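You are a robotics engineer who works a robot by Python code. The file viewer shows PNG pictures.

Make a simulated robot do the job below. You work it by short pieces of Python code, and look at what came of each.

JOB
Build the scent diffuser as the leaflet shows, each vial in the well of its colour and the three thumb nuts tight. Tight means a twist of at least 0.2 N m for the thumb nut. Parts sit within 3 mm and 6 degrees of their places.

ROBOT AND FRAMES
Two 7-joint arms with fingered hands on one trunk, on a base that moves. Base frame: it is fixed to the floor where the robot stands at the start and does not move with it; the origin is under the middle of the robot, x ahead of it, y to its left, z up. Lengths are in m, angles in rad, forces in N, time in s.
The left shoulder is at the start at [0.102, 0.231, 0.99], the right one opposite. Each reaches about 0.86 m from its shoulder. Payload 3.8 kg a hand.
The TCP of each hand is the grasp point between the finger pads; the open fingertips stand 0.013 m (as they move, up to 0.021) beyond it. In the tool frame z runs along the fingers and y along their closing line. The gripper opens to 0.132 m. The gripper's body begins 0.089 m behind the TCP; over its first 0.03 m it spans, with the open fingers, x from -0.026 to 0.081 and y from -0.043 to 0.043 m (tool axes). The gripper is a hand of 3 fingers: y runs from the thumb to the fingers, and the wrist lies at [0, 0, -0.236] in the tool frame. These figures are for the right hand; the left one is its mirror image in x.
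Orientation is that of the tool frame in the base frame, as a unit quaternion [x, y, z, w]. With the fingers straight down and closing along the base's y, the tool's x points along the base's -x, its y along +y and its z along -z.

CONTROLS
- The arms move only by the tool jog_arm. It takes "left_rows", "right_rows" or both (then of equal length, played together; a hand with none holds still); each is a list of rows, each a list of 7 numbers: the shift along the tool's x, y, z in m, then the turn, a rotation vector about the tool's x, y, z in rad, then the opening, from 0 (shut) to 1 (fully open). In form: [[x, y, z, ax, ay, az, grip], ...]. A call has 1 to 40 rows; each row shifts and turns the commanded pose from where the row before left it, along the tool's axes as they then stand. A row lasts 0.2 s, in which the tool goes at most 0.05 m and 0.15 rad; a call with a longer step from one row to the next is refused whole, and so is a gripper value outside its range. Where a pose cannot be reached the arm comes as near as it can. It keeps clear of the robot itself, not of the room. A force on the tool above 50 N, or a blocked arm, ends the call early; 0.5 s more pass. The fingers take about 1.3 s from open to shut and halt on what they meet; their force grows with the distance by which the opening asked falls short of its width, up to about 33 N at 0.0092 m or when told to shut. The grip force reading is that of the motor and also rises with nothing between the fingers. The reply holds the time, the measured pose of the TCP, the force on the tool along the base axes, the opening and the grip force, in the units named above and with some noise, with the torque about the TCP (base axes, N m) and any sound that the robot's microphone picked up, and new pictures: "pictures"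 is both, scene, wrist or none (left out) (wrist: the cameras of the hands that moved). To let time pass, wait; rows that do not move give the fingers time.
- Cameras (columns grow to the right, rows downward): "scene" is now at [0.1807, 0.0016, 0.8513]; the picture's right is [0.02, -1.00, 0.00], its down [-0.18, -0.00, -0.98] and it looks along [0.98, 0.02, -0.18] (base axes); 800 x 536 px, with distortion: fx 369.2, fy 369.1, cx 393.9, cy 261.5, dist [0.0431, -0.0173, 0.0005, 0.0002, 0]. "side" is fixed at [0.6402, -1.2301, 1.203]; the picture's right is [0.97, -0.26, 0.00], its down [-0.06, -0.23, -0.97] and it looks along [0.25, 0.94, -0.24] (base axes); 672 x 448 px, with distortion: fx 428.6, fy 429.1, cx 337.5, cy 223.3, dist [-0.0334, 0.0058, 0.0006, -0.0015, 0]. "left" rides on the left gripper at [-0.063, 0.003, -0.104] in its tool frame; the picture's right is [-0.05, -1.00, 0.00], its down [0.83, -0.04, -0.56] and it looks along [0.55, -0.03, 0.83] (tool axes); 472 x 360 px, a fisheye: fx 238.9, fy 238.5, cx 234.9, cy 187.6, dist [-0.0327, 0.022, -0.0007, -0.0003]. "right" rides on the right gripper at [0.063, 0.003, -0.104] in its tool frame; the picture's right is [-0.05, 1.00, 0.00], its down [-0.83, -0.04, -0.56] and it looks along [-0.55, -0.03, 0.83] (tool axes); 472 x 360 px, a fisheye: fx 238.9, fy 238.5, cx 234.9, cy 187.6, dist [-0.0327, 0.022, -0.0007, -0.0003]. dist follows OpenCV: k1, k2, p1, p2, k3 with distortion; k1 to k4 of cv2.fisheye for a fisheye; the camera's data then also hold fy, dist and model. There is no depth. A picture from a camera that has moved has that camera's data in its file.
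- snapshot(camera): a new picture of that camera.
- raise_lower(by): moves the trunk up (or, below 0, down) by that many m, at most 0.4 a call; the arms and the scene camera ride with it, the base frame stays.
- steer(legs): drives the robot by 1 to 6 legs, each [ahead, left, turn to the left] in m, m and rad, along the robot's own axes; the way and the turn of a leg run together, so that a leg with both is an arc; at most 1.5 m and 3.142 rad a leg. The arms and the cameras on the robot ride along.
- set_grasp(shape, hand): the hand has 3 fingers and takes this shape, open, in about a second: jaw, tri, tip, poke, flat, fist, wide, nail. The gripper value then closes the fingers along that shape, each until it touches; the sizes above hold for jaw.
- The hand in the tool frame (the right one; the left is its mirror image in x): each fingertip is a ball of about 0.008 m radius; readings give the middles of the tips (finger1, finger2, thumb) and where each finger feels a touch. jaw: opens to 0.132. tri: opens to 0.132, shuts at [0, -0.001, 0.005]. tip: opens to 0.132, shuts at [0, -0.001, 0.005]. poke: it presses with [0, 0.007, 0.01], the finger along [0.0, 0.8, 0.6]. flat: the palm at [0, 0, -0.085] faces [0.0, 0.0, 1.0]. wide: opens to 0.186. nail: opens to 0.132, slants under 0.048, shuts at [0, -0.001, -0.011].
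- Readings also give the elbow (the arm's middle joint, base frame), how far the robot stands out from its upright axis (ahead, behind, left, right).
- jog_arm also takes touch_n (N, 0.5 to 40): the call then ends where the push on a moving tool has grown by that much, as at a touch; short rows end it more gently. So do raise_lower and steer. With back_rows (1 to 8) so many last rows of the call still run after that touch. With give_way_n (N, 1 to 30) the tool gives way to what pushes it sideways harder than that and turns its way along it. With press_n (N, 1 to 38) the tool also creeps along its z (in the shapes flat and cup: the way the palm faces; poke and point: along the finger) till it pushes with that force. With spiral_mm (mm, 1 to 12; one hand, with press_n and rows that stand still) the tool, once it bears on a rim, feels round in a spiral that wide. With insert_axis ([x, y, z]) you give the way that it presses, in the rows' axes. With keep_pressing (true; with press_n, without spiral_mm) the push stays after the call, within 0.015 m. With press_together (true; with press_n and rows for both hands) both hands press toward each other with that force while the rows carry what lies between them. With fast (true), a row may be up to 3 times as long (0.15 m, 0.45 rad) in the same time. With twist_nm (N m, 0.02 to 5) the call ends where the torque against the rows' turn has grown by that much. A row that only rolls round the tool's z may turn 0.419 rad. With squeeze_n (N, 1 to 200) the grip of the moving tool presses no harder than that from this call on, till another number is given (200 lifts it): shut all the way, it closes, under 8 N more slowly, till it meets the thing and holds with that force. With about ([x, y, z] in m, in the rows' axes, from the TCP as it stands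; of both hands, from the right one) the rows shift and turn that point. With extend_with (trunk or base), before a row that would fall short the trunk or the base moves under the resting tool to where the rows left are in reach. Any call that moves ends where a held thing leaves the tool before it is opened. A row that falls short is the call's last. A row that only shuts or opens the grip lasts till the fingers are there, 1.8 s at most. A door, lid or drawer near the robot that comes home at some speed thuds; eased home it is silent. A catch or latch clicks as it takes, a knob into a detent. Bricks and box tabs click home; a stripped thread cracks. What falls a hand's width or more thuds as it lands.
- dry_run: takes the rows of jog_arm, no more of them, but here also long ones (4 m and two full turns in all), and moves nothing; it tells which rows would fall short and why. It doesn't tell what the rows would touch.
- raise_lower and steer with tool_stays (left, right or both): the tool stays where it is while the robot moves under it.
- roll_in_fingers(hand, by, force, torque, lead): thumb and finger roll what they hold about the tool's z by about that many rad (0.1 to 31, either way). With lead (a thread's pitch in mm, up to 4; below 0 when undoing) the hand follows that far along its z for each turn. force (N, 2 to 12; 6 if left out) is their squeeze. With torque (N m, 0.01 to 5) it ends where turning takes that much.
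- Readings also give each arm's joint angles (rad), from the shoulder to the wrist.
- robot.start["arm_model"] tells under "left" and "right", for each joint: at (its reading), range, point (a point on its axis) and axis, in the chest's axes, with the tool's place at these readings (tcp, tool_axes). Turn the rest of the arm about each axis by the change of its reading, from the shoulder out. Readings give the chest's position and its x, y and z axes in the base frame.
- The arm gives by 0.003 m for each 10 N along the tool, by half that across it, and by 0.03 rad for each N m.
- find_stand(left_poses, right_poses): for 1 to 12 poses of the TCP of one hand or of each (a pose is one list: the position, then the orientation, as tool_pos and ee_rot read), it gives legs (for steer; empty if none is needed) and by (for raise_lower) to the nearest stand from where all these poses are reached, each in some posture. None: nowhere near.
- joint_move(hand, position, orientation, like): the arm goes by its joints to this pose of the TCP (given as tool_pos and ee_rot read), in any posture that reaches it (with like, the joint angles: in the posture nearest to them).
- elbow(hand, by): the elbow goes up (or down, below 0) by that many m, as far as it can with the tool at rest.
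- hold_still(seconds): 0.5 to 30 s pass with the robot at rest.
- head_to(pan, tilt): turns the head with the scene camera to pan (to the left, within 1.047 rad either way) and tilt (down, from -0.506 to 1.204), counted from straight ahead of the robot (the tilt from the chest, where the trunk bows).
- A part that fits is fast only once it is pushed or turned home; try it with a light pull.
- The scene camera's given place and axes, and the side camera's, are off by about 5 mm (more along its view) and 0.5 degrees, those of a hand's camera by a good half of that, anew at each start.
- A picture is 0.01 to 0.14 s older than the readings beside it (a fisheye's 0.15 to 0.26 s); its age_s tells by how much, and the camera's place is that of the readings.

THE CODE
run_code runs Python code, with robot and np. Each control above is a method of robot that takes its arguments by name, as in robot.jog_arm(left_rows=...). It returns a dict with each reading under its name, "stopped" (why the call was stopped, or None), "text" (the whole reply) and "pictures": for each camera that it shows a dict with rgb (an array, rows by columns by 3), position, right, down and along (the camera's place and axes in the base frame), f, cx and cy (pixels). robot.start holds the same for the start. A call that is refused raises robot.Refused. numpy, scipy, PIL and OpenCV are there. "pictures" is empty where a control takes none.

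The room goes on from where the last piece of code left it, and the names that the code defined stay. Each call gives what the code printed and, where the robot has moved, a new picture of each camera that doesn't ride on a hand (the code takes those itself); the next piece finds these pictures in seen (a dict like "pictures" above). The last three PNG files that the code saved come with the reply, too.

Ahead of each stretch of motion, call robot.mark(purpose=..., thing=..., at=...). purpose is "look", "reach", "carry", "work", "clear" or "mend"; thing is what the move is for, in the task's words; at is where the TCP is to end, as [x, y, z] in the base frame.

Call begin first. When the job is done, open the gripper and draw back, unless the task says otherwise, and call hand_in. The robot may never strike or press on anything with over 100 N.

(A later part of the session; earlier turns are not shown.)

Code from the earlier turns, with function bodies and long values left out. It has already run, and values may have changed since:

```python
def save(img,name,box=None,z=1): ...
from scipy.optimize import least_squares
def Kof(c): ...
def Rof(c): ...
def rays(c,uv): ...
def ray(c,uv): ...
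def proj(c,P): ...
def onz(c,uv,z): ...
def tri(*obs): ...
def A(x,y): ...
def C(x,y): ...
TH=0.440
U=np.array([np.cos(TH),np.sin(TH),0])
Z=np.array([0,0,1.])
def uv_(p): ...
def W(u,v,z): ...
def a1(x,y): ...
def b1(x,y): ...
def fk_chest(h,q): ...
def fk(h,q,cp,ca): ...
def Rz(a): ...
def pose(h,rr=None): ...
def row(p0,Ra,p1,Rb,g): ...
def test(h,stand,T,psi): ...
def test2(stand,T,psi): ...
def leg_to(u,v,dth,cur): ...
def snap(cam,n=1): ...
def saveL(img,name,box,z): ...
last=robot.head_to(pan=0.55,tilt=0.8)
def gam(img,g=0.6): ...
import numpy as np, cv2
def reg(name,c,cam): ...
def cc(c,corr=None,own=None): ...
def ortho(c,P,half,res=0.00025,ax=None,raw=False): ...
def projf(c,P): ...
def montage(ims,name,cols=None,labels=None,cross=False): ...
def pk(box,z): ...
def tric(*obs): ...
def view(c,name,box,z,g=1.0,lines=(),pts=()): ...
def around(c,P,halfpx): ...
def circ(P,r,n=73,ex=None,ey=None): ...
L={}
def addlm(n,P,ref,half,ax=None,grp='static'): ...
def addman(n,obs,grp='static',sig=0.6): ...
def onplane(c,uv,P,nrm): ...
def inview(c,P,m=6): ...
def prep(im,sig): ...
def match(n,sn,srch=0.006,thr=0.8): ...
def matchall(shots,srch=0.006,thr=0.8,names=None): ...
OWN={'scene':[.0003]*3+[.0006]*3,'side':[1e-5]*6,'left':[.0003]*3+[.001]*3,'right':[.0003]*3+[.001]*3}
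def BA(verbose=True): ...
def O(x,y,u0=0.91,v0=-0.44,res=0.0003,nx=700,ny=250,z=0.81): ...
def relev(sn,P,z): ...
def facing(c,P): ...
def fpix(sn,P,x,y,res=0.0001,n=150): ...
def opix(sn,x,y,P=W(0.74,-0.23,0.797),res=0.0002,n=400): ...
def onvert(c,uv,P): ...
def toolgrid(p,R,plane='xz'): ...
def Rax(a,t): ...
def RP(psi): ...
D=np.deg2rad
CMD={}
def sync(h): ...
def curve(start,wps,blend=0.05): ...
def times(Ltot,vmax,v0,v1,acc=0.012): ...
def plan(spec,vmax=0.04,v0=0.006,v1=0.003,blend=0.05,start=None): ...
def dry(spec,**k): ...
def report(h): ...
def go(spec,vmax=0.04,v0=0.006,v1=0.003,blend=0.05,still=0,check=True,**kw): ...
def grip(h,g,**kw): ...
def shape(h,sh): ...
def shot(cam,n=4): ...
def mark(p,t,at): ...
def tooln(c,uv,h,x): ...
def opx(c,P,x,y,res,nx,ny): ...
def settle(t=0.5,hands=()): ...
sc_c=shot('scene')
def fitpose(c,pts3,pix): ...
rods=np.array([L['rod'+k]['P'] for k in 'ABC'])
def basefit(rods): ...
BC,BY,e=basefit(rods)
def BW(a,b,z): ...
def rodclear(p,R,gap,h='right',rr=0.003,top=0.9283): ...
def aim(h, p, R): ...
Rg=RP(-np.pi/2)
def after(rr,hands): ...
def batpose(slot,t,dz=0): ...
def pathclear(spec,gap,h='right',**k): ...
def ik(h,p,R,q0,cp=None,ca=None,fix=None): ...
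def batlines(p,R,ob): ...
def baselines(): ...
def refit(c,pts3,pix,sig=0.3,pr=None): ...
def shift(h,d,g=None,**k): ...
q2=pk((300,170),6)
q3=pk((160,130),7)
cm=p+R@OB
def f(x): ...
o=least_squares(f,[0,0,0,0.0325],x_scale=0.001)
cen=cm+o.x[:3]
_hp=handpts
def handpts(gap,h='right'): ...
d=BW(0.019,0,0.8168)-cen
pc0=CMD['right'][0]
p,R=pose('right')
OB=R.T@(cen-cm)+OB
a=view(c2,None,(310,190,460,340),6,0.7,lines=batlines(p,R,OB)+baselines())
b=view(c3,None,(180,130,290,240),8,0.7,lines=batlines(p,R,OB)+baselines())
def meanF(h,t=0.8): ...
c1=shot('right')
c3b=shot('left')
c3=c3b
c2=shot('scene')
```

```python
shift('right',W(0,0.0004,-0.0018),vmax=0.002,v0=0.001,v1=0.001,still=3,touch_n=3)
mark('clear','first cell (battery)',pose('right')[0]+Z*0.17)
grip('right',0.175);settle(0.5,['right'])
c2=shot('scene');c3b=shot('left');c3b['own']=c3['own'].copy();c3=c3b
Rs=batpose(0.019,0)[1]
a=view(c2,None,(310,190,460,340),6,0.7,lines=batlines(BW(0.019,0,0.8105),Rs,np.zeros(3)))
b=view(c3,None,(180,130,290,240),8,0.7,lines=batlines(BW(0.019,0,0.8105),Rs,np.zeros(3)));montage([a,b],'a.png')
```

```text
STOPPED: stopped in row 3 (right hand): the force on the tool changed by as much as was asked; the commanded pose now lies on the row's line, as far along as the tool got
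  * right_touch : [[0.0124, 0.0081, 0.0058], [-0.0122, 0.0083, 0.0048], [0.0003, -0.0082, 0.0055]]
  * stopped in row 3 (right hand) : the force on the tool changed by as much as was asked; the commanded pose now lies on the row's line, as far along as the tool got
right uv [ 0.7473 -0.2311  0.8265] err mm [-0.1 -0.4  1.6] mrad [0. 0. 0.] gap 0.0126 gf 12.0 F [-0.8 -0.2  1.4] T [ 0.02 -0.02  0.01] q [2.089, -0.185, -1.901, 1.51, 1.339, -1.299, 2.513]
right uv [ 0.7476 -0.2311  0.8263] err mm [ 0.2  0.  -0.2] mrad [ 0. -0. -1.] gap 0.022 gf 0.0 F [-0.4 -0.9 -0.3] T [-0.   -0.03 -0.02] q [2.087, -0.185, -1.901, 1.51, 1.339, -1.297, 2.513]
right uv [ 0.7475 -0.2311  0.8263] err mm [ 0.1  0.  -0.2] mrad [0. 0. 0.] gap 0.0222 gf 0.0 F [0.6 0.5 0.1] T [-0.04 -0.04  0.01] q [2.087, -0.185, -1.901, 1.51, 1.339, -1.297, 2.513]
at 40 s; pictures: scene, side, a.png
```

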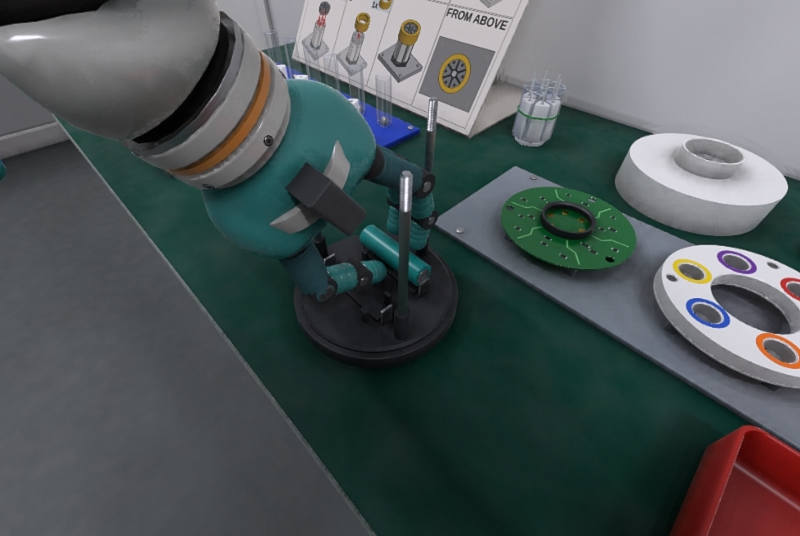

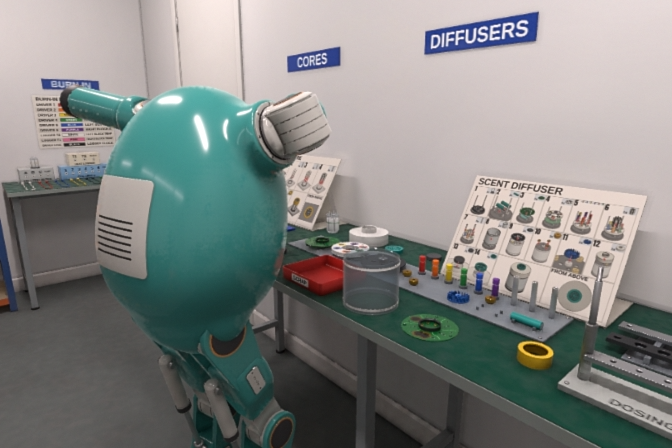

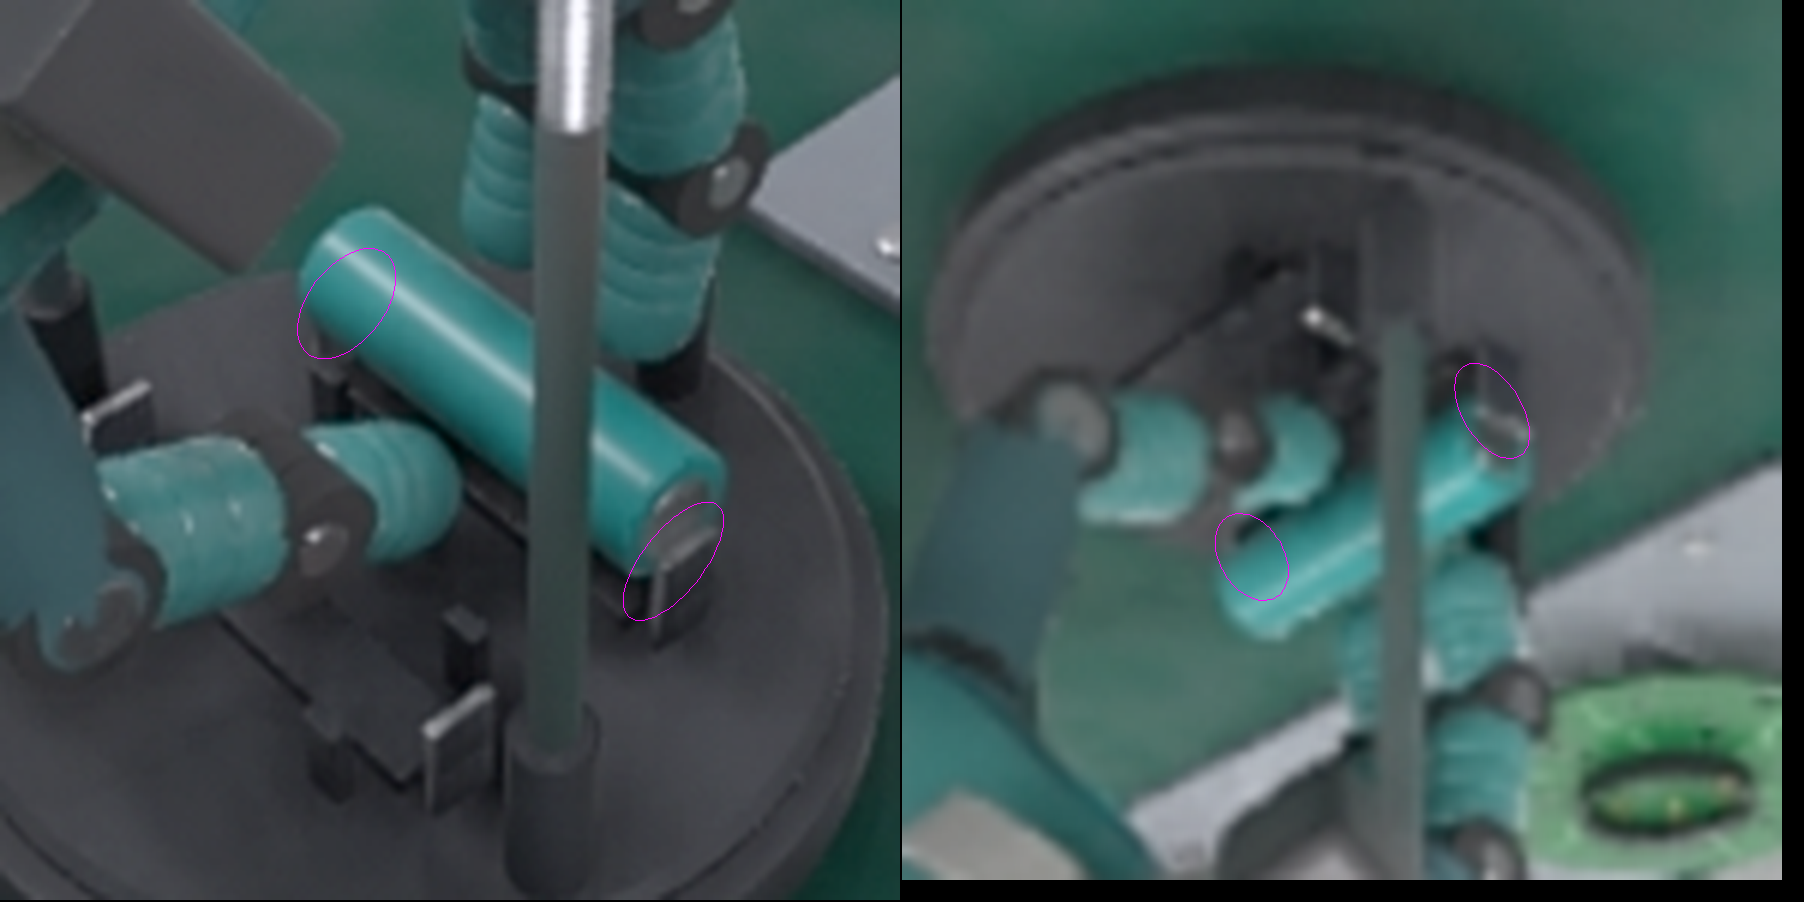

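```python
p,R=CMD['right']
mark('work','first cell (battery)',p+W(-0.007,0,0.001))
go({'right':[(p-R[:,2]*0.012+Z*0.001,R,0.175),(p-R[:,2]*0.0125+Z*0.003+U*0.0005,R,0.0)]},vmax=0.006,v0=0.003,v1=0.001,blend=0.002,still=3)
print(last['right_fingertips'])
shift('right',-Z*0.019,vmax=0.003,v0=0.003,v1=0.003,touch_n=16)
meanF('right',0.5);print(last['right_fingertips'])
def both(name,linesf,box2=(310,190,460,340),z2=6,box3=(180,130,290,240),z3=8,g=0.7,pts=()):
    global c2,c3
    c2=shot('scene');c3b=shot('left');c3b['own']=c3['own'].copy();c3=c3b
    montage([view(c2,None,box2,z2,g,lines=linesf,pts=pts),view(c3,None,box3,z3,g,lines=linesf,pts=pts)],name)
both('a.png',batlines(BW(0.019,0,0.8105),Rs,np.zeros(3))+baselines())
```

```text
right uv [ 0.7414 -0.2293  0.8407] err mm [0.6 1.6 0.9] mrad [0. 0. 0.] gap 0.0 gf 7.0 F [ 0.2 -0.4  0.4] T [0.01 0.04 0.03] q [2.114, -0.173, -1.868, 1.534, 1.354, -1.321, 2.515]
[[0.0117, 0.005, 0.0059], [-0.0122, 0.0061, 0.0054], [0.0002, -0.0056, 0.0038]]
right uv [ 0.734  -0.2312  0.8231] err mm [-6.8 -0.2  2.3] mrad [-0.  7.  1.] gap 0.0 gf 12.1 F [-9.3 -0.7  2.5] T [-0.04 -0.01  0.01] q [2.08, -0.206, -1.888, 1.508, 1.337, -1.311, 2.525]
right uv [ 0.7345 -0.2309  0.823 ] err mm [-6.3  0.1  2.2] mrad [-0.  7.  1.] gap 0.0 gf 12.2 F [-8.9 -1.2  4. ] T [ 0.    0.01 -0.01] q [2.08, -0.206, -1.89, 1.508, 1.337, -1.311, 2.527]
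[('right_mean force', array([-9.2 , -0.82,  3.17]))]
[[0.0113, 0.0009, 0.0032], [-0.0119, 0.0026, 0.0031], [0.0001, -0.0035, 0.0026]]
at 45 s; pictures: scene, side, a.png
```

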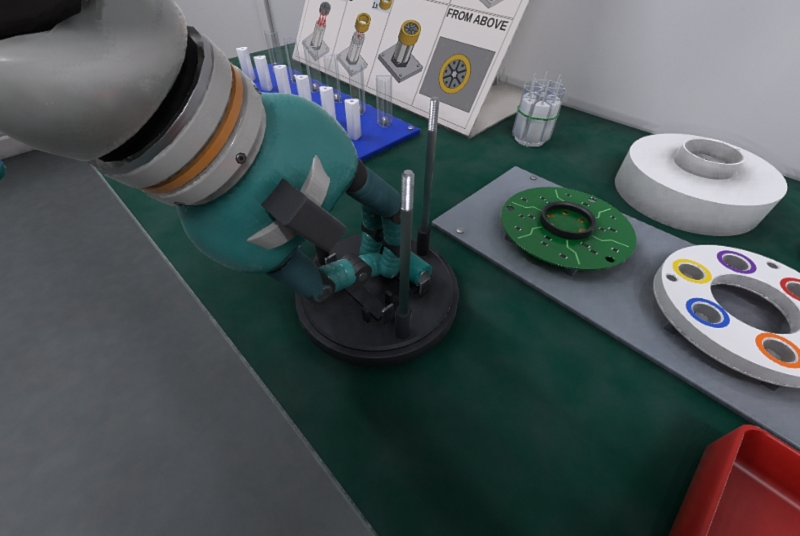

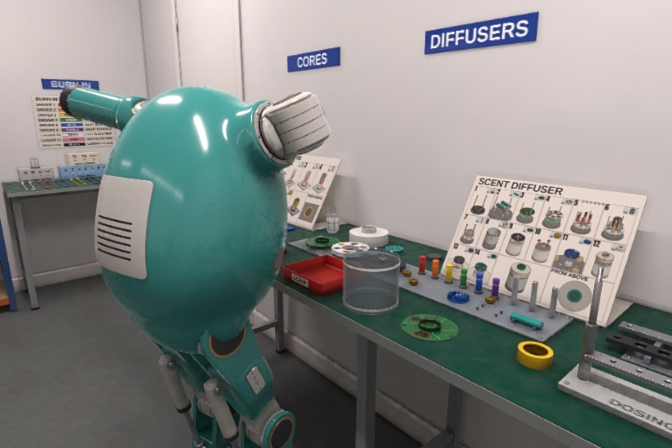

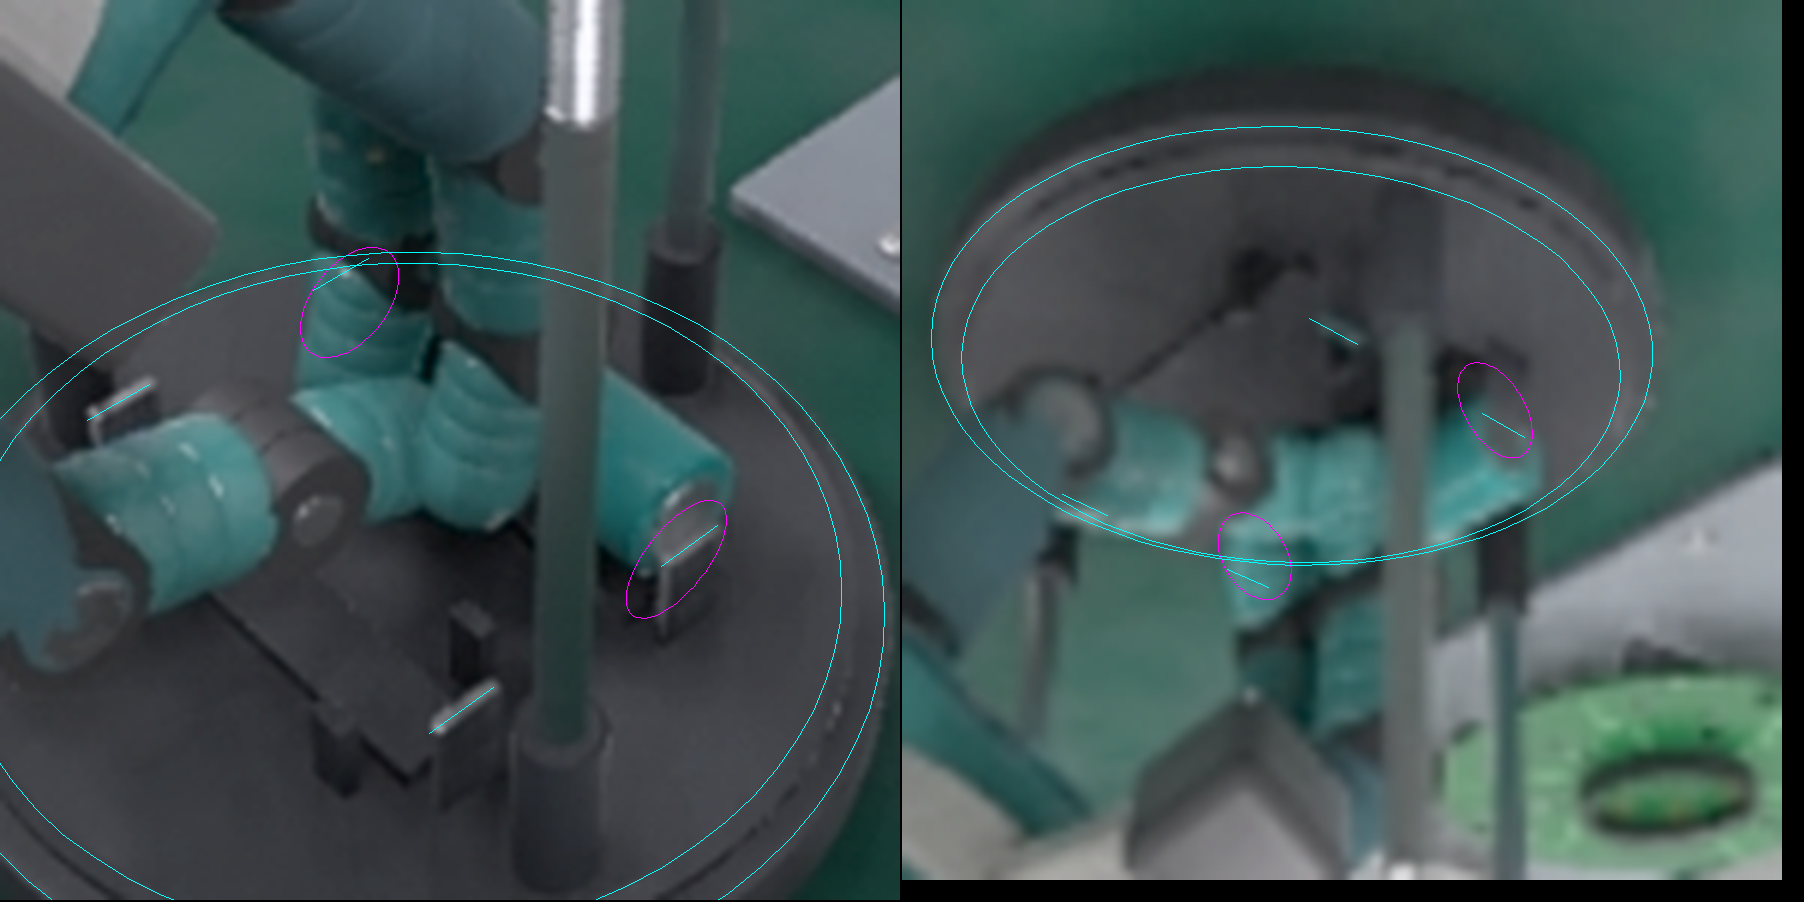

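```python
mark('mend','first cell (battery)',W(0.7448,-0.2311,0.837))
p,R=CMD['right']
go({'right':[(W(0.739,-0.2311,0.832),R,0.0),(W(0.741,-0.2311,0.843),R,0.07),(W(0.7448,-0.2311,0.838),R,0.07)]},vmax=0.005,v0=0.003,v1=0.002,blend=0.003,still=3)
print(last['right_fingertips'])
p,R=pose('right')
both('a.png',batlines(BW(0.019,0,0.818),Rs,np.zeros(3))+baselines(),pts=list(rods)+[p+R@np.array(t) for t in last['right_fingertips']])
```

```text
right uv [ 0.7447 -0.2307  0.8377] err mm [-0.1  0.4 -0.3] mrad [0. 0. 0.] gap 0.0091 gf 0.1 F [-0.7  1.1  1.1] T [ 0.02 -0.02 -0.02] q [2.098, -0.168, -1.869, 1.532, 1.342, -1.326, 2.51]
[[0.0124, 0.0118, 0.0048], [-0.0121, 0.0123, 0.0047], [0.0006, -0.0147, 0.0034]]
at 48 s; pictures: scene, side, a.png
```

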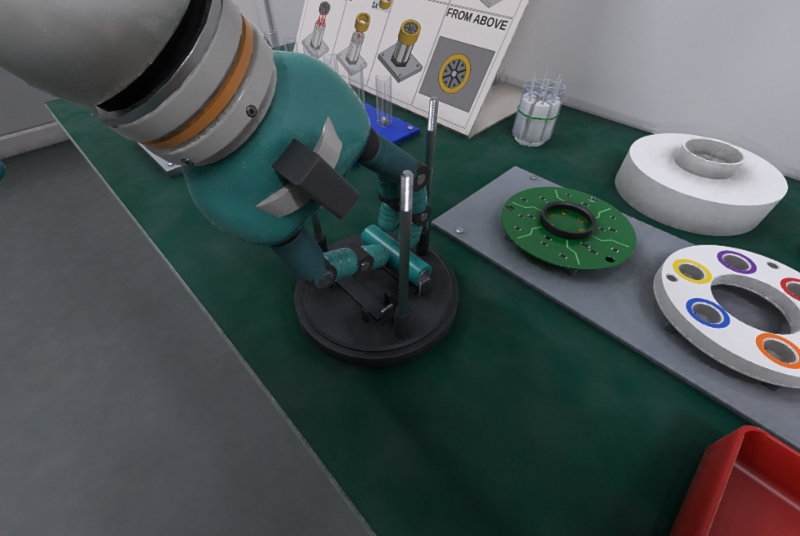

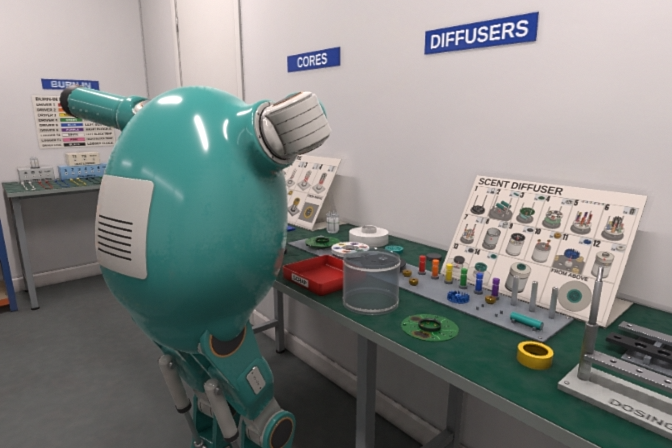

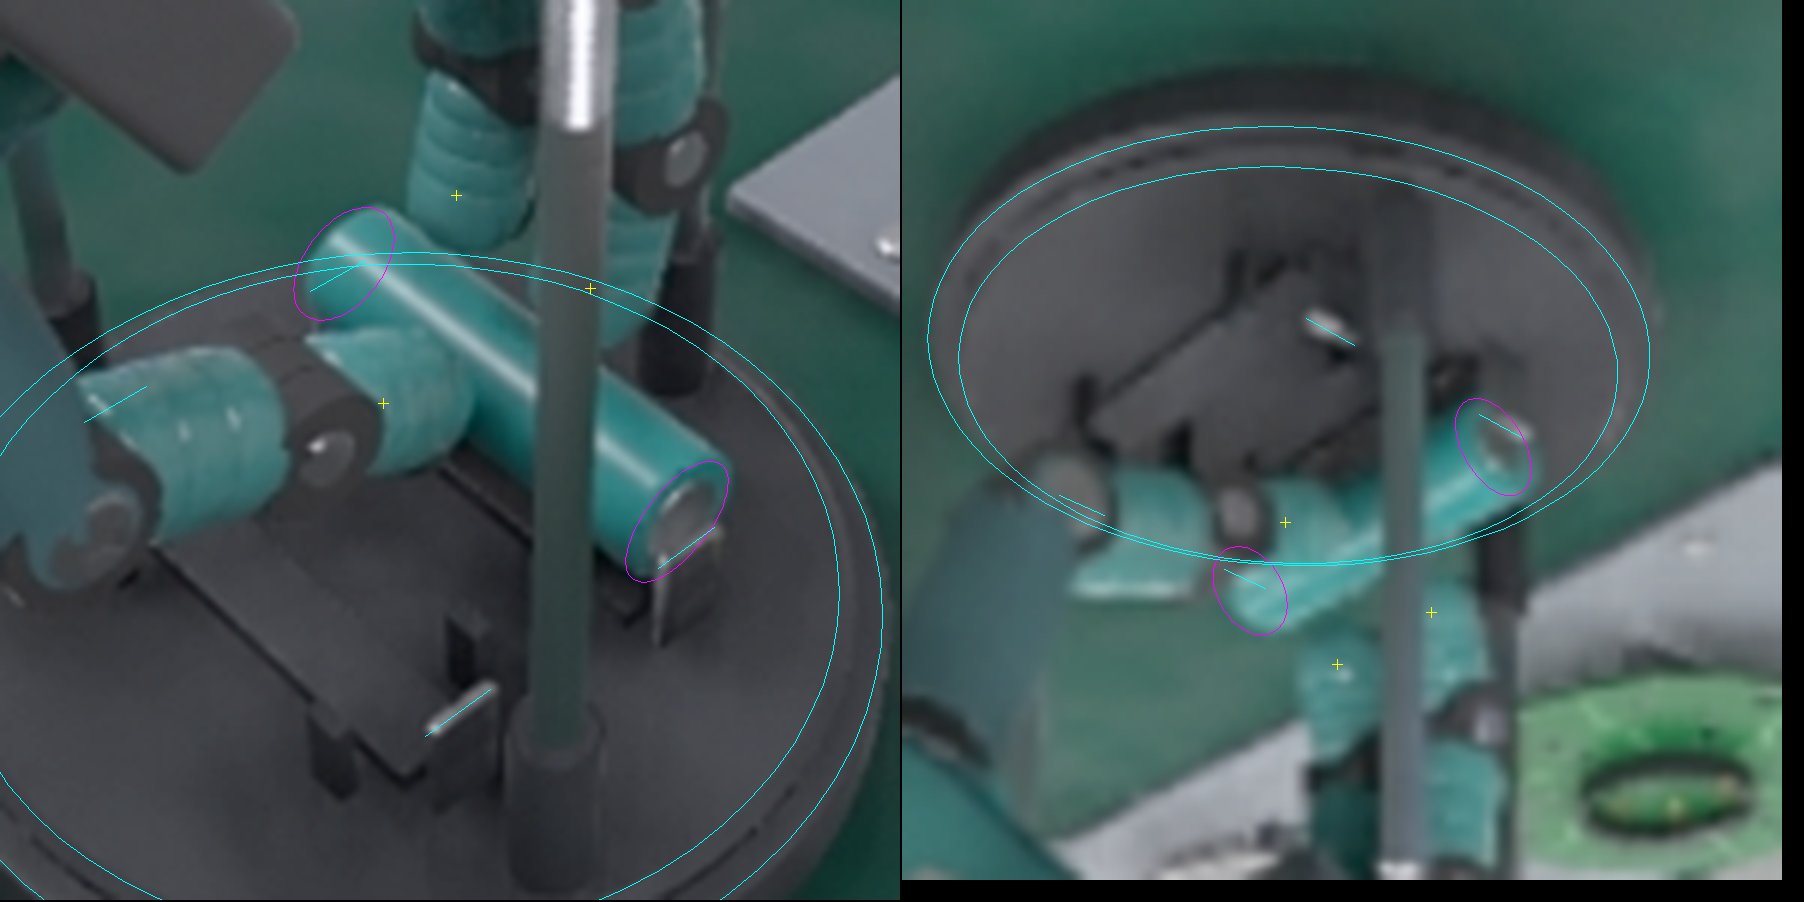

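```python
mark('work','first cell (battery)',W(0.7448,-0.2311,0.823))
shift('right',-Z*0.018+U*0.0005,vmax=0.003,v0=0.003,v1=0.002,touch_n=14,squeeze_n=200)
meanF('right',0.5);print(last['right_fingertips'])
both('a.png',batlines(BW(0.0197,0,0.8105),Rs,np.zeros(3))+baselines())
```

```text
* right_touch : [[0.0118, 0.0106, 0.0066], [-0.0117, 0.0108, 0.0068], [-0.0005, -0.0069, 0.0061]]
right uv [ 0.7481 -0.2309  0.8218] err mm [2.8 0.2 1.8] mrad [-0. -6. -4.] gap 0.01 gf 0.1 F [ 3.  -0.1  4.7] T [-0.03 -0.05  0.02] q [2.072, -0.197, -1.911, 1.494, 1.328, -1.299, 2.515]
  * right_touch : [[0.0122, 0.0103, 0.0075], [-0.0119, 0.0099, 0.007], [0.0001, -0.0084, 0.0049]]
right uv [ 0.7492 -0.2308  0.822 ] err mm [3.9 0.3 2. ] mrad [ 1. -8. -4.] gap 0.0099 gf 0.0 F [ 4.4 -0.8  7. ] T [-0.01 -0.05 -0.01] q [2.072, -0.197, -1.911, 1.494, 1.326, -1.299, 2.515]
[('right_mean force', array([3.74, 0.03, 5.5 ]))]
[[0.0124, 0.0162, 0.0063], [-0.0116, 0.0158, 0.0059], [-0.0003, -0.0143, 0.0041]]
at 51 s; pictures: scene, side, a.png
```

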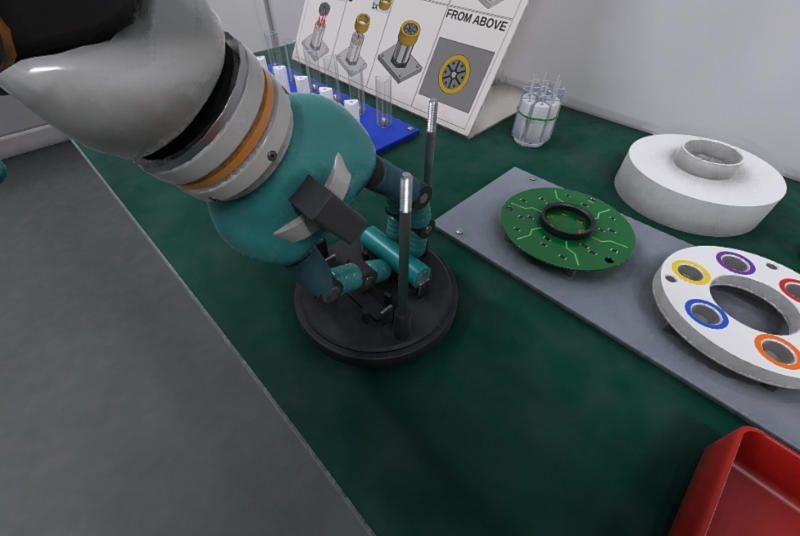

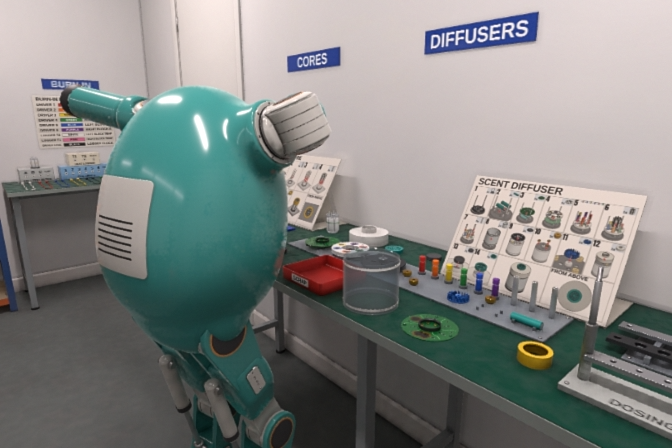

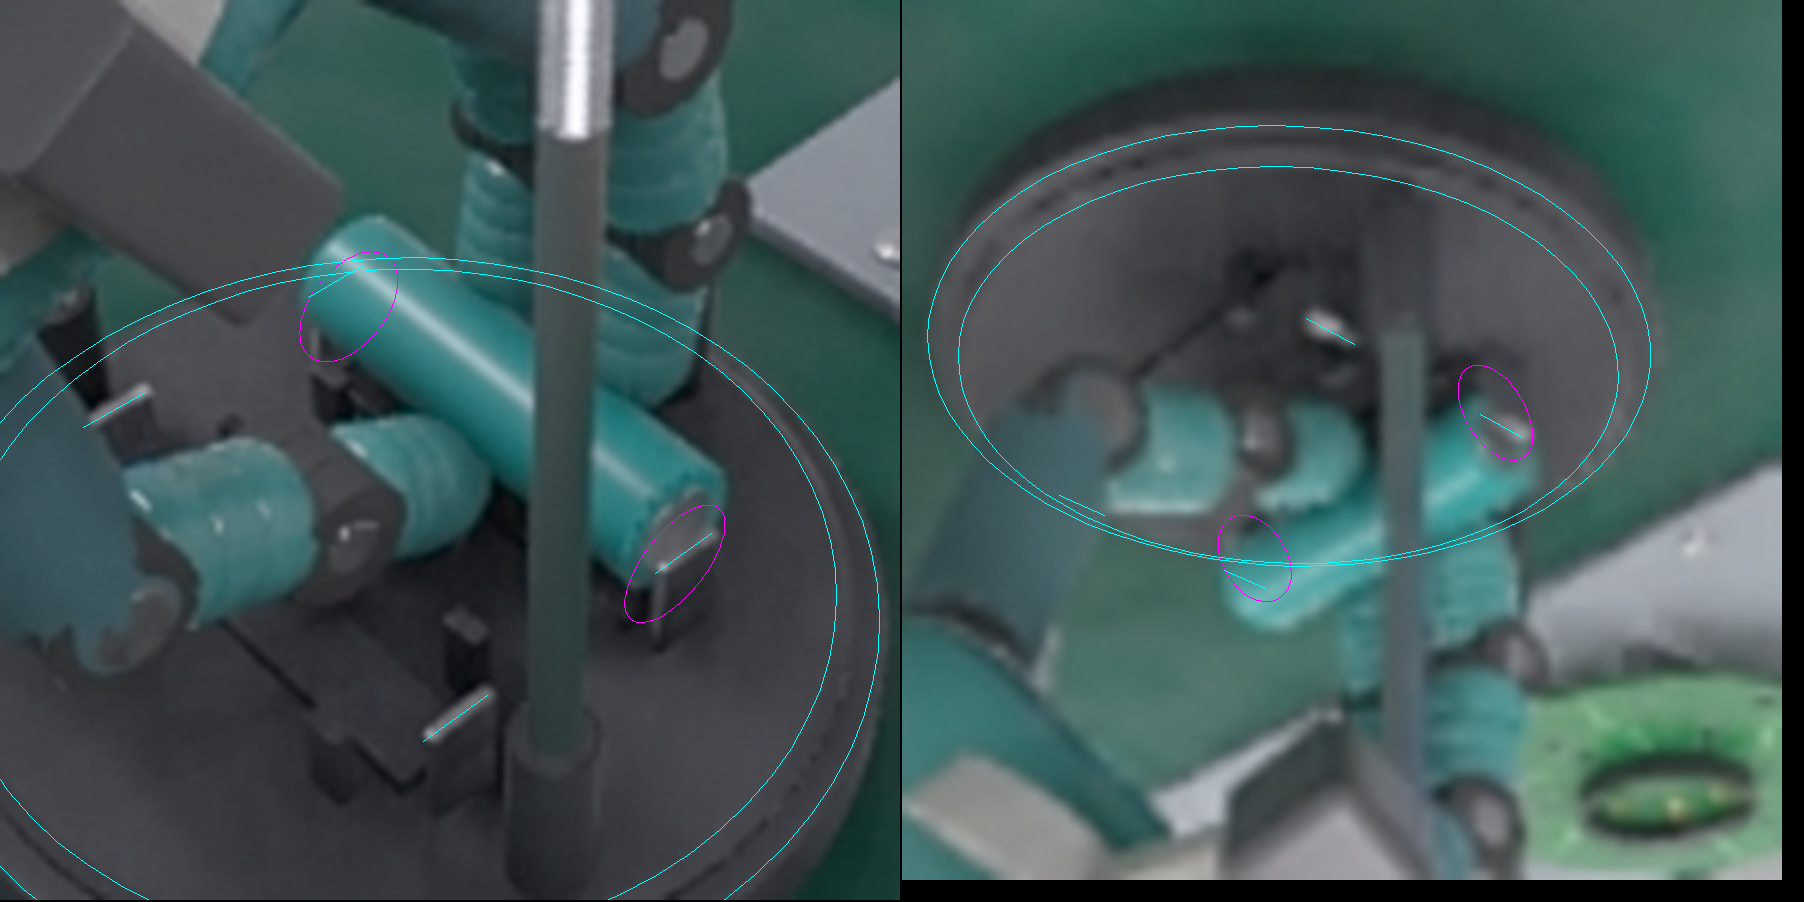

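```python
p,R=CMD['right']
mark('clear','first cell (battery)',p*[1,1,0]+Z*0.99)
pg=W(0.8797,-1.0236,0.8045)
spec={'right':[(p+W(-0.002,0,0.012),R,0.1),(p*[1,1,0]+Z*0.99,R,0.16),(W(0.85,-0.38,0.99),batpose(0.019,10)[1],0.23)]}
spec2={'right':spec['right']+[(W(0.88,-0.80,0.97),Rg,0.23),(pg+Z*0.11,Rg,0.23),(pg,Rg,0.23)]}
k=dict(blend=[0.004,0.035,0.06,0.1,0.05],v0=0.003,v1=0.002)
print(pathclear(spec2,0.022,**k)[:2],dry(spec2,**k))
mark('reach','second cell (battery)',pg)
go(spec2,still=2,**k)
c1=shot('right');p,R=pose('right')
view(c1,'b.png',(140,90,340,270),5,0.9,pts=[p+R@t for t in c1['tips']['right']],lines=[circ(W(0.8797,-0.9912,0.796),0.009,ex=U,ey=Z),circ(W(0.8797,-1.056,0.796),0.009,ex=U,ey=Z)]);
```

```text
(32, np.float64(11.3)) (31, 'every row is in reach')
right uv [ 0.8796 -1.0247  0.8048] err mm [-0.1 -1.1  0.3] mrad [ 1. -2. -3.] gap 0.0299 gf 0.0 F [1.3 0.7 0. ] T [-0.01  0.02  0.03] q [1.504, 1.861, -2.21, 1.522, 2.073, -0.737, -0.084]
at 59 s; pictures: scene, side, b.png
```

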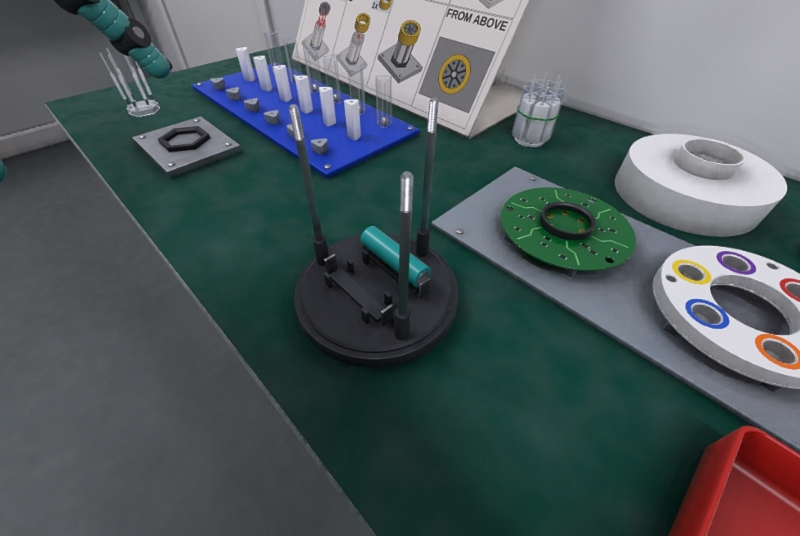

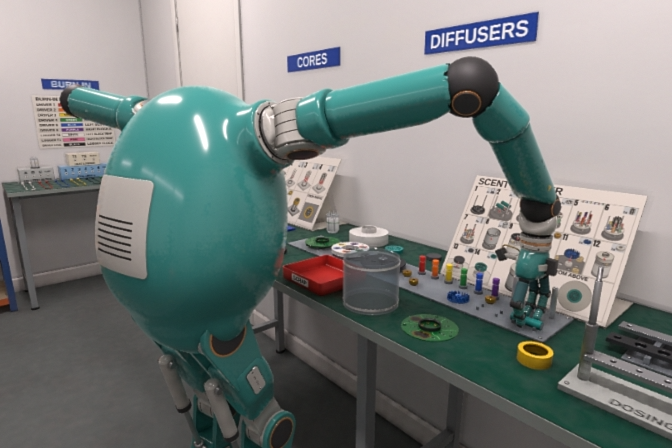

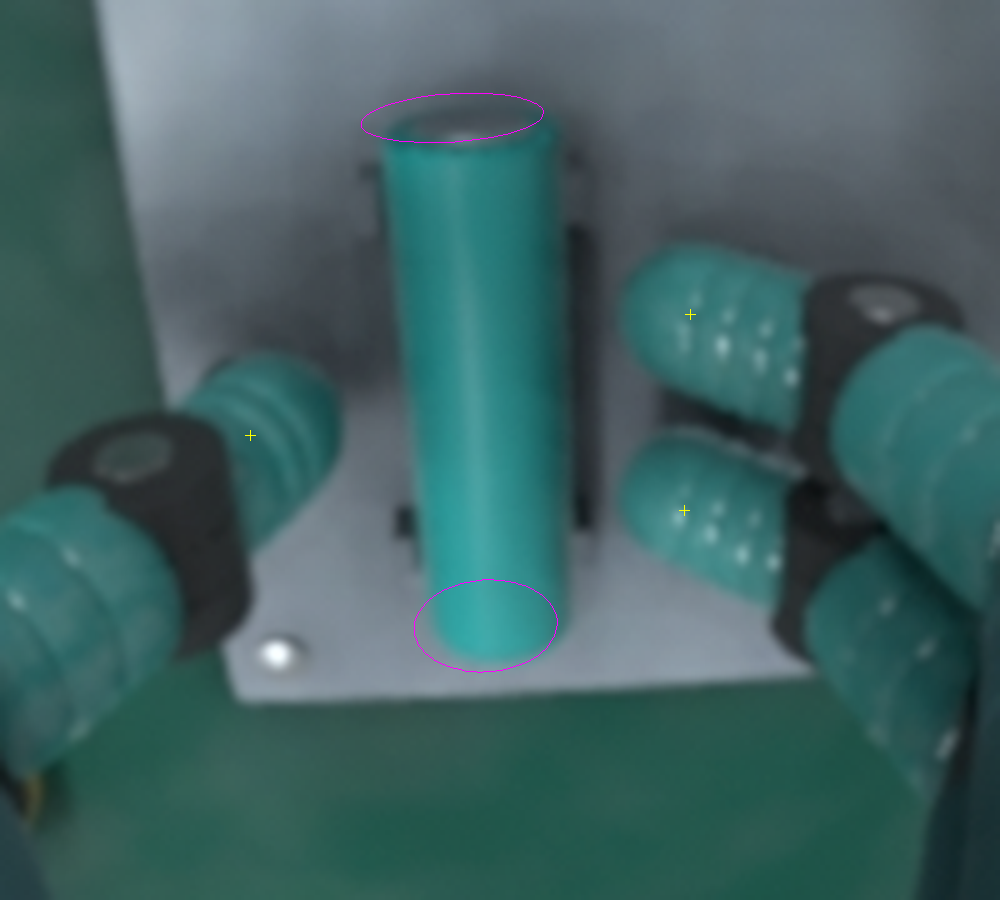

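```python
grip('right',0.0,squeeze_n=25);settle(0.5,['right']);print(last['right_fingertips'])
cb2=shot('right')
BC0=BC.copy();BY0=BY;rods0=rods.copy()
def patchmatch(ref,c,P,Pg,half=0.007,srch=0.005,res=0.0002):
    ax=facing(ref,P);T=ortho(ref,P,half,res,ax).astype(np.float32);I=ortho(c,Pg,half+srch,res,ax).astype(np.float32)
    M=cv2.matchTemplate(I,T,cv2.TM_CCOEFF_NORMED);y,x=np.unravel_index(M.argmax(),M.shape)
    if x in(0,M.shape[1]-1) or y in(0,M.shape[0]-1): return None,0
    dx=(M[y,x-1]-M[y,x+1])/(2*(M[y,x-1]-2*M[y,x]+M[y,x+1]));dy=(M[y-1,x]-M[y+1,x])/(2*(M[y-1,x]-2*M[y,x]+M[y+1,x]))
    return projf(cc(c),Pg+ax[0]*(x+dx-(M.shape[1]-1)/2)*res+ax[1]*(y+dy-(M.shape[0]-1)/2)*res)[0],M.max()
def setbase(c_,y_):
    global BC,BY,rods
    BC=c_;BY=y_;rods=np.array([BW(0.052*np.cos(a),0.052*np.sin(a),0.928) for a in D(np.array([110,0,-110]))])
def basetrack(c,ref=None,feats=None,thr=0.85):
    ref=ref or sc_c
    loc=feats or [[0.052*np.cos(a),0.052*np.sin(a),z] for a in D(np.array([110,0,-110])) for z in(0.9255,0.912,0.8235,0.801)]+[[-0.019,0.0343,0.8147],[-0.019,-0.0343,0.8147]]
    ob=[]
    for l in loc:
        uv,sc_=patchmatch(ref,c,BC0+Rz(TH+BY0)@np.array(l),BW(*l),half=0.0045)
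        if sc_>thr: ob.append((np.array(l),uv))
    f=lambda x:np.concatenate([projf(cc(c),np.r_[x[:2],0]+Rz(TH+x[2])@l)[0]-uv for l,uv in ob])
    o=least_squares(f,[*BC[:2],BY],x_scale=[.001,.001,.01],loss='soft_l1',f_scale=0.3)
    print('base',len(ob),uv_(np.r_[o.x[:2],0]),np.rad2deg(o.x[2]).round(2),'res',o.fun.round(1));return np.r_[o.x[:2],0],o.x[2]
c2=shot('scene');matchall([c2['name']],0.004,0.8)
def scfit(c):
    n=[k for k,l in L.items() if c['name'] in l['obs'] and l['live']]
    refit(c,[L[k]['P'] for k in n],[L[k]['obs'][c['name']] for k in n],sig=0.15,pr=OWN['scene'])
scfit(c2)
setbase(*basetrack(c2));print(uv_(BC0),np.rad2deg(BY0))
p,R=pose('right');view(cb2,'b.png',(140,90,340,270),5,0.9);
```

```text
* right_touch : [[0.0105, 0.0094, 0.0073], [-0.0119, 0.0088, 0.0073], [-0.0003, -0.0078, 0.0062]]
right uv [ 0.8798 -1.0245  0.8051] err mm [ 0.1 -0.9  0.6] mrad [ 1. -2. -3.] gap 0.0123 gf 17.2 F [-0.1  0.2  1.9] T [-0.01  0.    0.  ] q [1.504, 1.861, -2.208, 1.522, 2.073, -0.738, -0.084]
  * right_touch : [[0.0106, 0.0082, 0.007], [-0.0122, 0.0078, 0.0066], [0.0002, -0.0088, 0.0067]]
right uv [ 0.88   -1.0235  0.8052] err mm [0.3 0.1 0.7] mrad [ 1. -2. -3.] gap 0.0118 gf 9.8 F [ 0.4 -0.6  2.2] T [0.01 0.05 0.  ] q [1.504, 1.861, -2.208, 1.522, 2.073, -0.738, -0.082]
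[[0.0119, 0.0134, 0.0052], [-0.0119, 0.0147, 0.0058], [-0.0003, -0.0154, 0.0044]]
sc43 15; 
own [-0.  -0.   0.   0.  -0.1  0. ] res [-0.  -0.1  0.  -0.  -0.1 -0.  -0.   0.   0.  -0.   0.1 -0.  -0.1  0.   0.  -0.   0.1  0.1 -0.1  0.  -0.  -0.1 -0.   0.   0.3  0.1 -0.  -0.1 -0.1  0.1]
base 13 [ 0.735  -0.2309  0.    ] -1.54 res [-0.1 -0.5  0.   0.3  0.4  0.2 -0.  -0.1 -0.1 -0.1 -0.2  0.3 -0.  -0.  -0.  -0.1  0.   0.2 -0.1  0.   0.   0.1  0.  -0.1  0.1 -0.1]
[ 0.7344 -0.2309  0.    ] -1.49005480520096
at 68 s; pictures: scene, side, b.png
```

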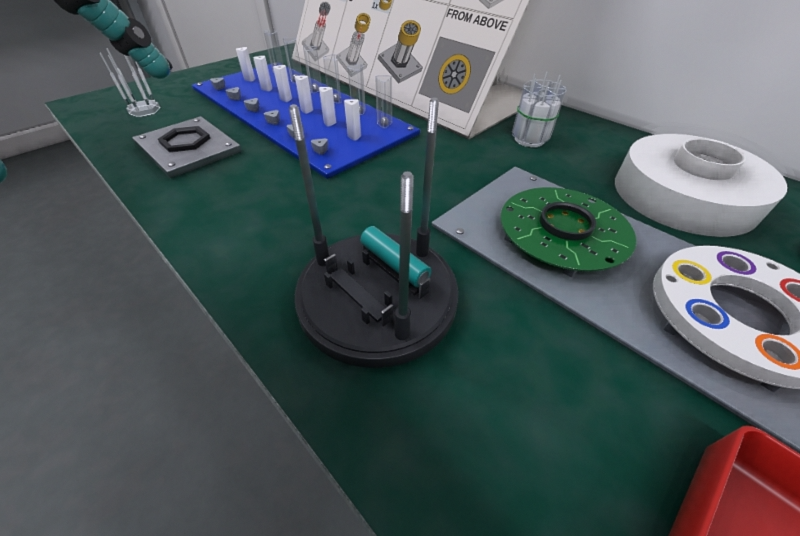

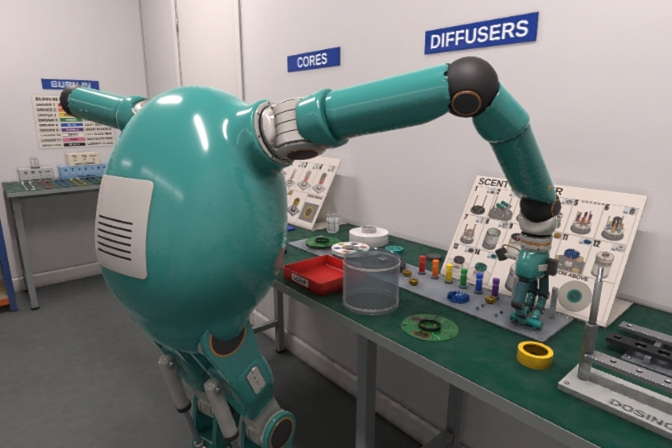

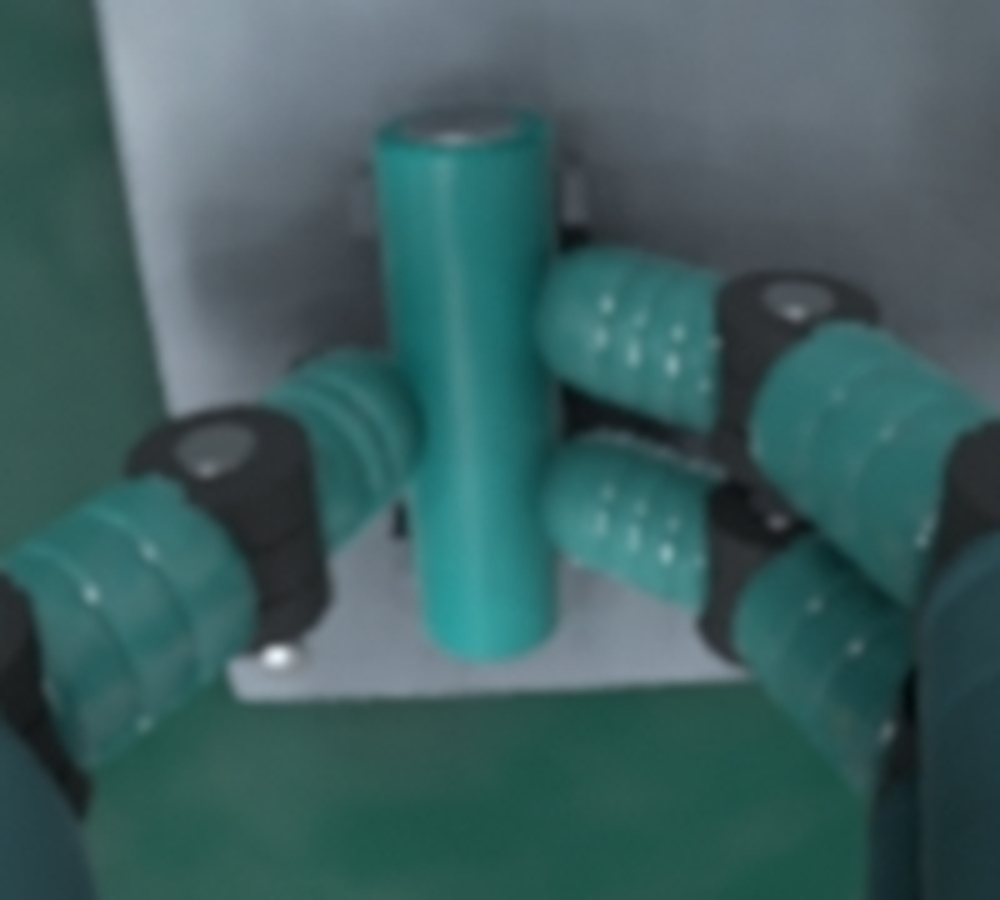

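```python
mark('mend','second cell (battery)',CMD['right'][0]-Z*0.0025)
go({'right':[(CMD['right'][0],Rg,0.16),]},still=1)
shift('right',-Z*0.0025,vmax=0.002,v0=0.002,v1=0.001)
grip('right',0.0,squeeze_n=16);settle(0.5,['right']);print(last['right_fingertips'])
cb2=shot('right')
view(cb2,'b.png',(140,90,340,270),5,0.9);
```

```text
right uv [ 0.8793 -1.0237  0.8054] err mm [-0.4 -0.1  0.9] mrad [ 1. -2. -3.] gap 0.0191 gf 0.0 F [0.6 0.1 0.5] T [-0.02 -0.04 -0.01] q [1.504, 1.861, -2.21, 1.522, 2.075, -0.737, -0.084]
right uv [ 0.8789 -1.0234  0.8027] err mm [-0.8  0.2  0.7] mrad [ 1. -2. -3.] gap 0.0191 gf 0.0 F [-0.4 -0.1  0.8] T [0.01 0.   0.  ] q [1.497, 1.854, -2.211, 1.518, 2.082, -0.728, -0.087]
  * right_touch : [[0.0116, 0.009, 0.0057], [-0.0119, 0.0081, 0.0052], [0.0005, -0.0089, 0.0053]]
right uv [ 0.879  -1.0235  0.8027] err mm [-0.7  0.1  0.7] mrad [ 1. -2. -3.] gap 0.0131 gf 16.5 F [-0.4  0.8  0.2] T [0.01 0.   0.02] q [1.497, 1.854, -2.211, 1.518, 2.082, -0.728, -0.087]
  * right_touch : [[0.0108, 0.0095, 0.0069], [-0.0115, 0.0086, 0.0058], [-0.0002, -0.0091, 0.005]]
right uv [ 0.879  -1.0234  0.8027] err mm [-0.7  0.2  0.7] mrad [ 1. -2. -3.] gap 0.0131 gf 16.0 F [ 0.  -0.2  0.1] T [-0.02 -0.01  0.02] q [1.497, 1.852, -2.211, 1.518, 2.082, -0.728, -0.087]
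[[0.0114, 0.0147, 0.0043], [-0.0117, 0.0151, 0.0057], [0.0006, -0.0148, 0.0047]]
at 73 s; pictures: scene, side, b.png
```

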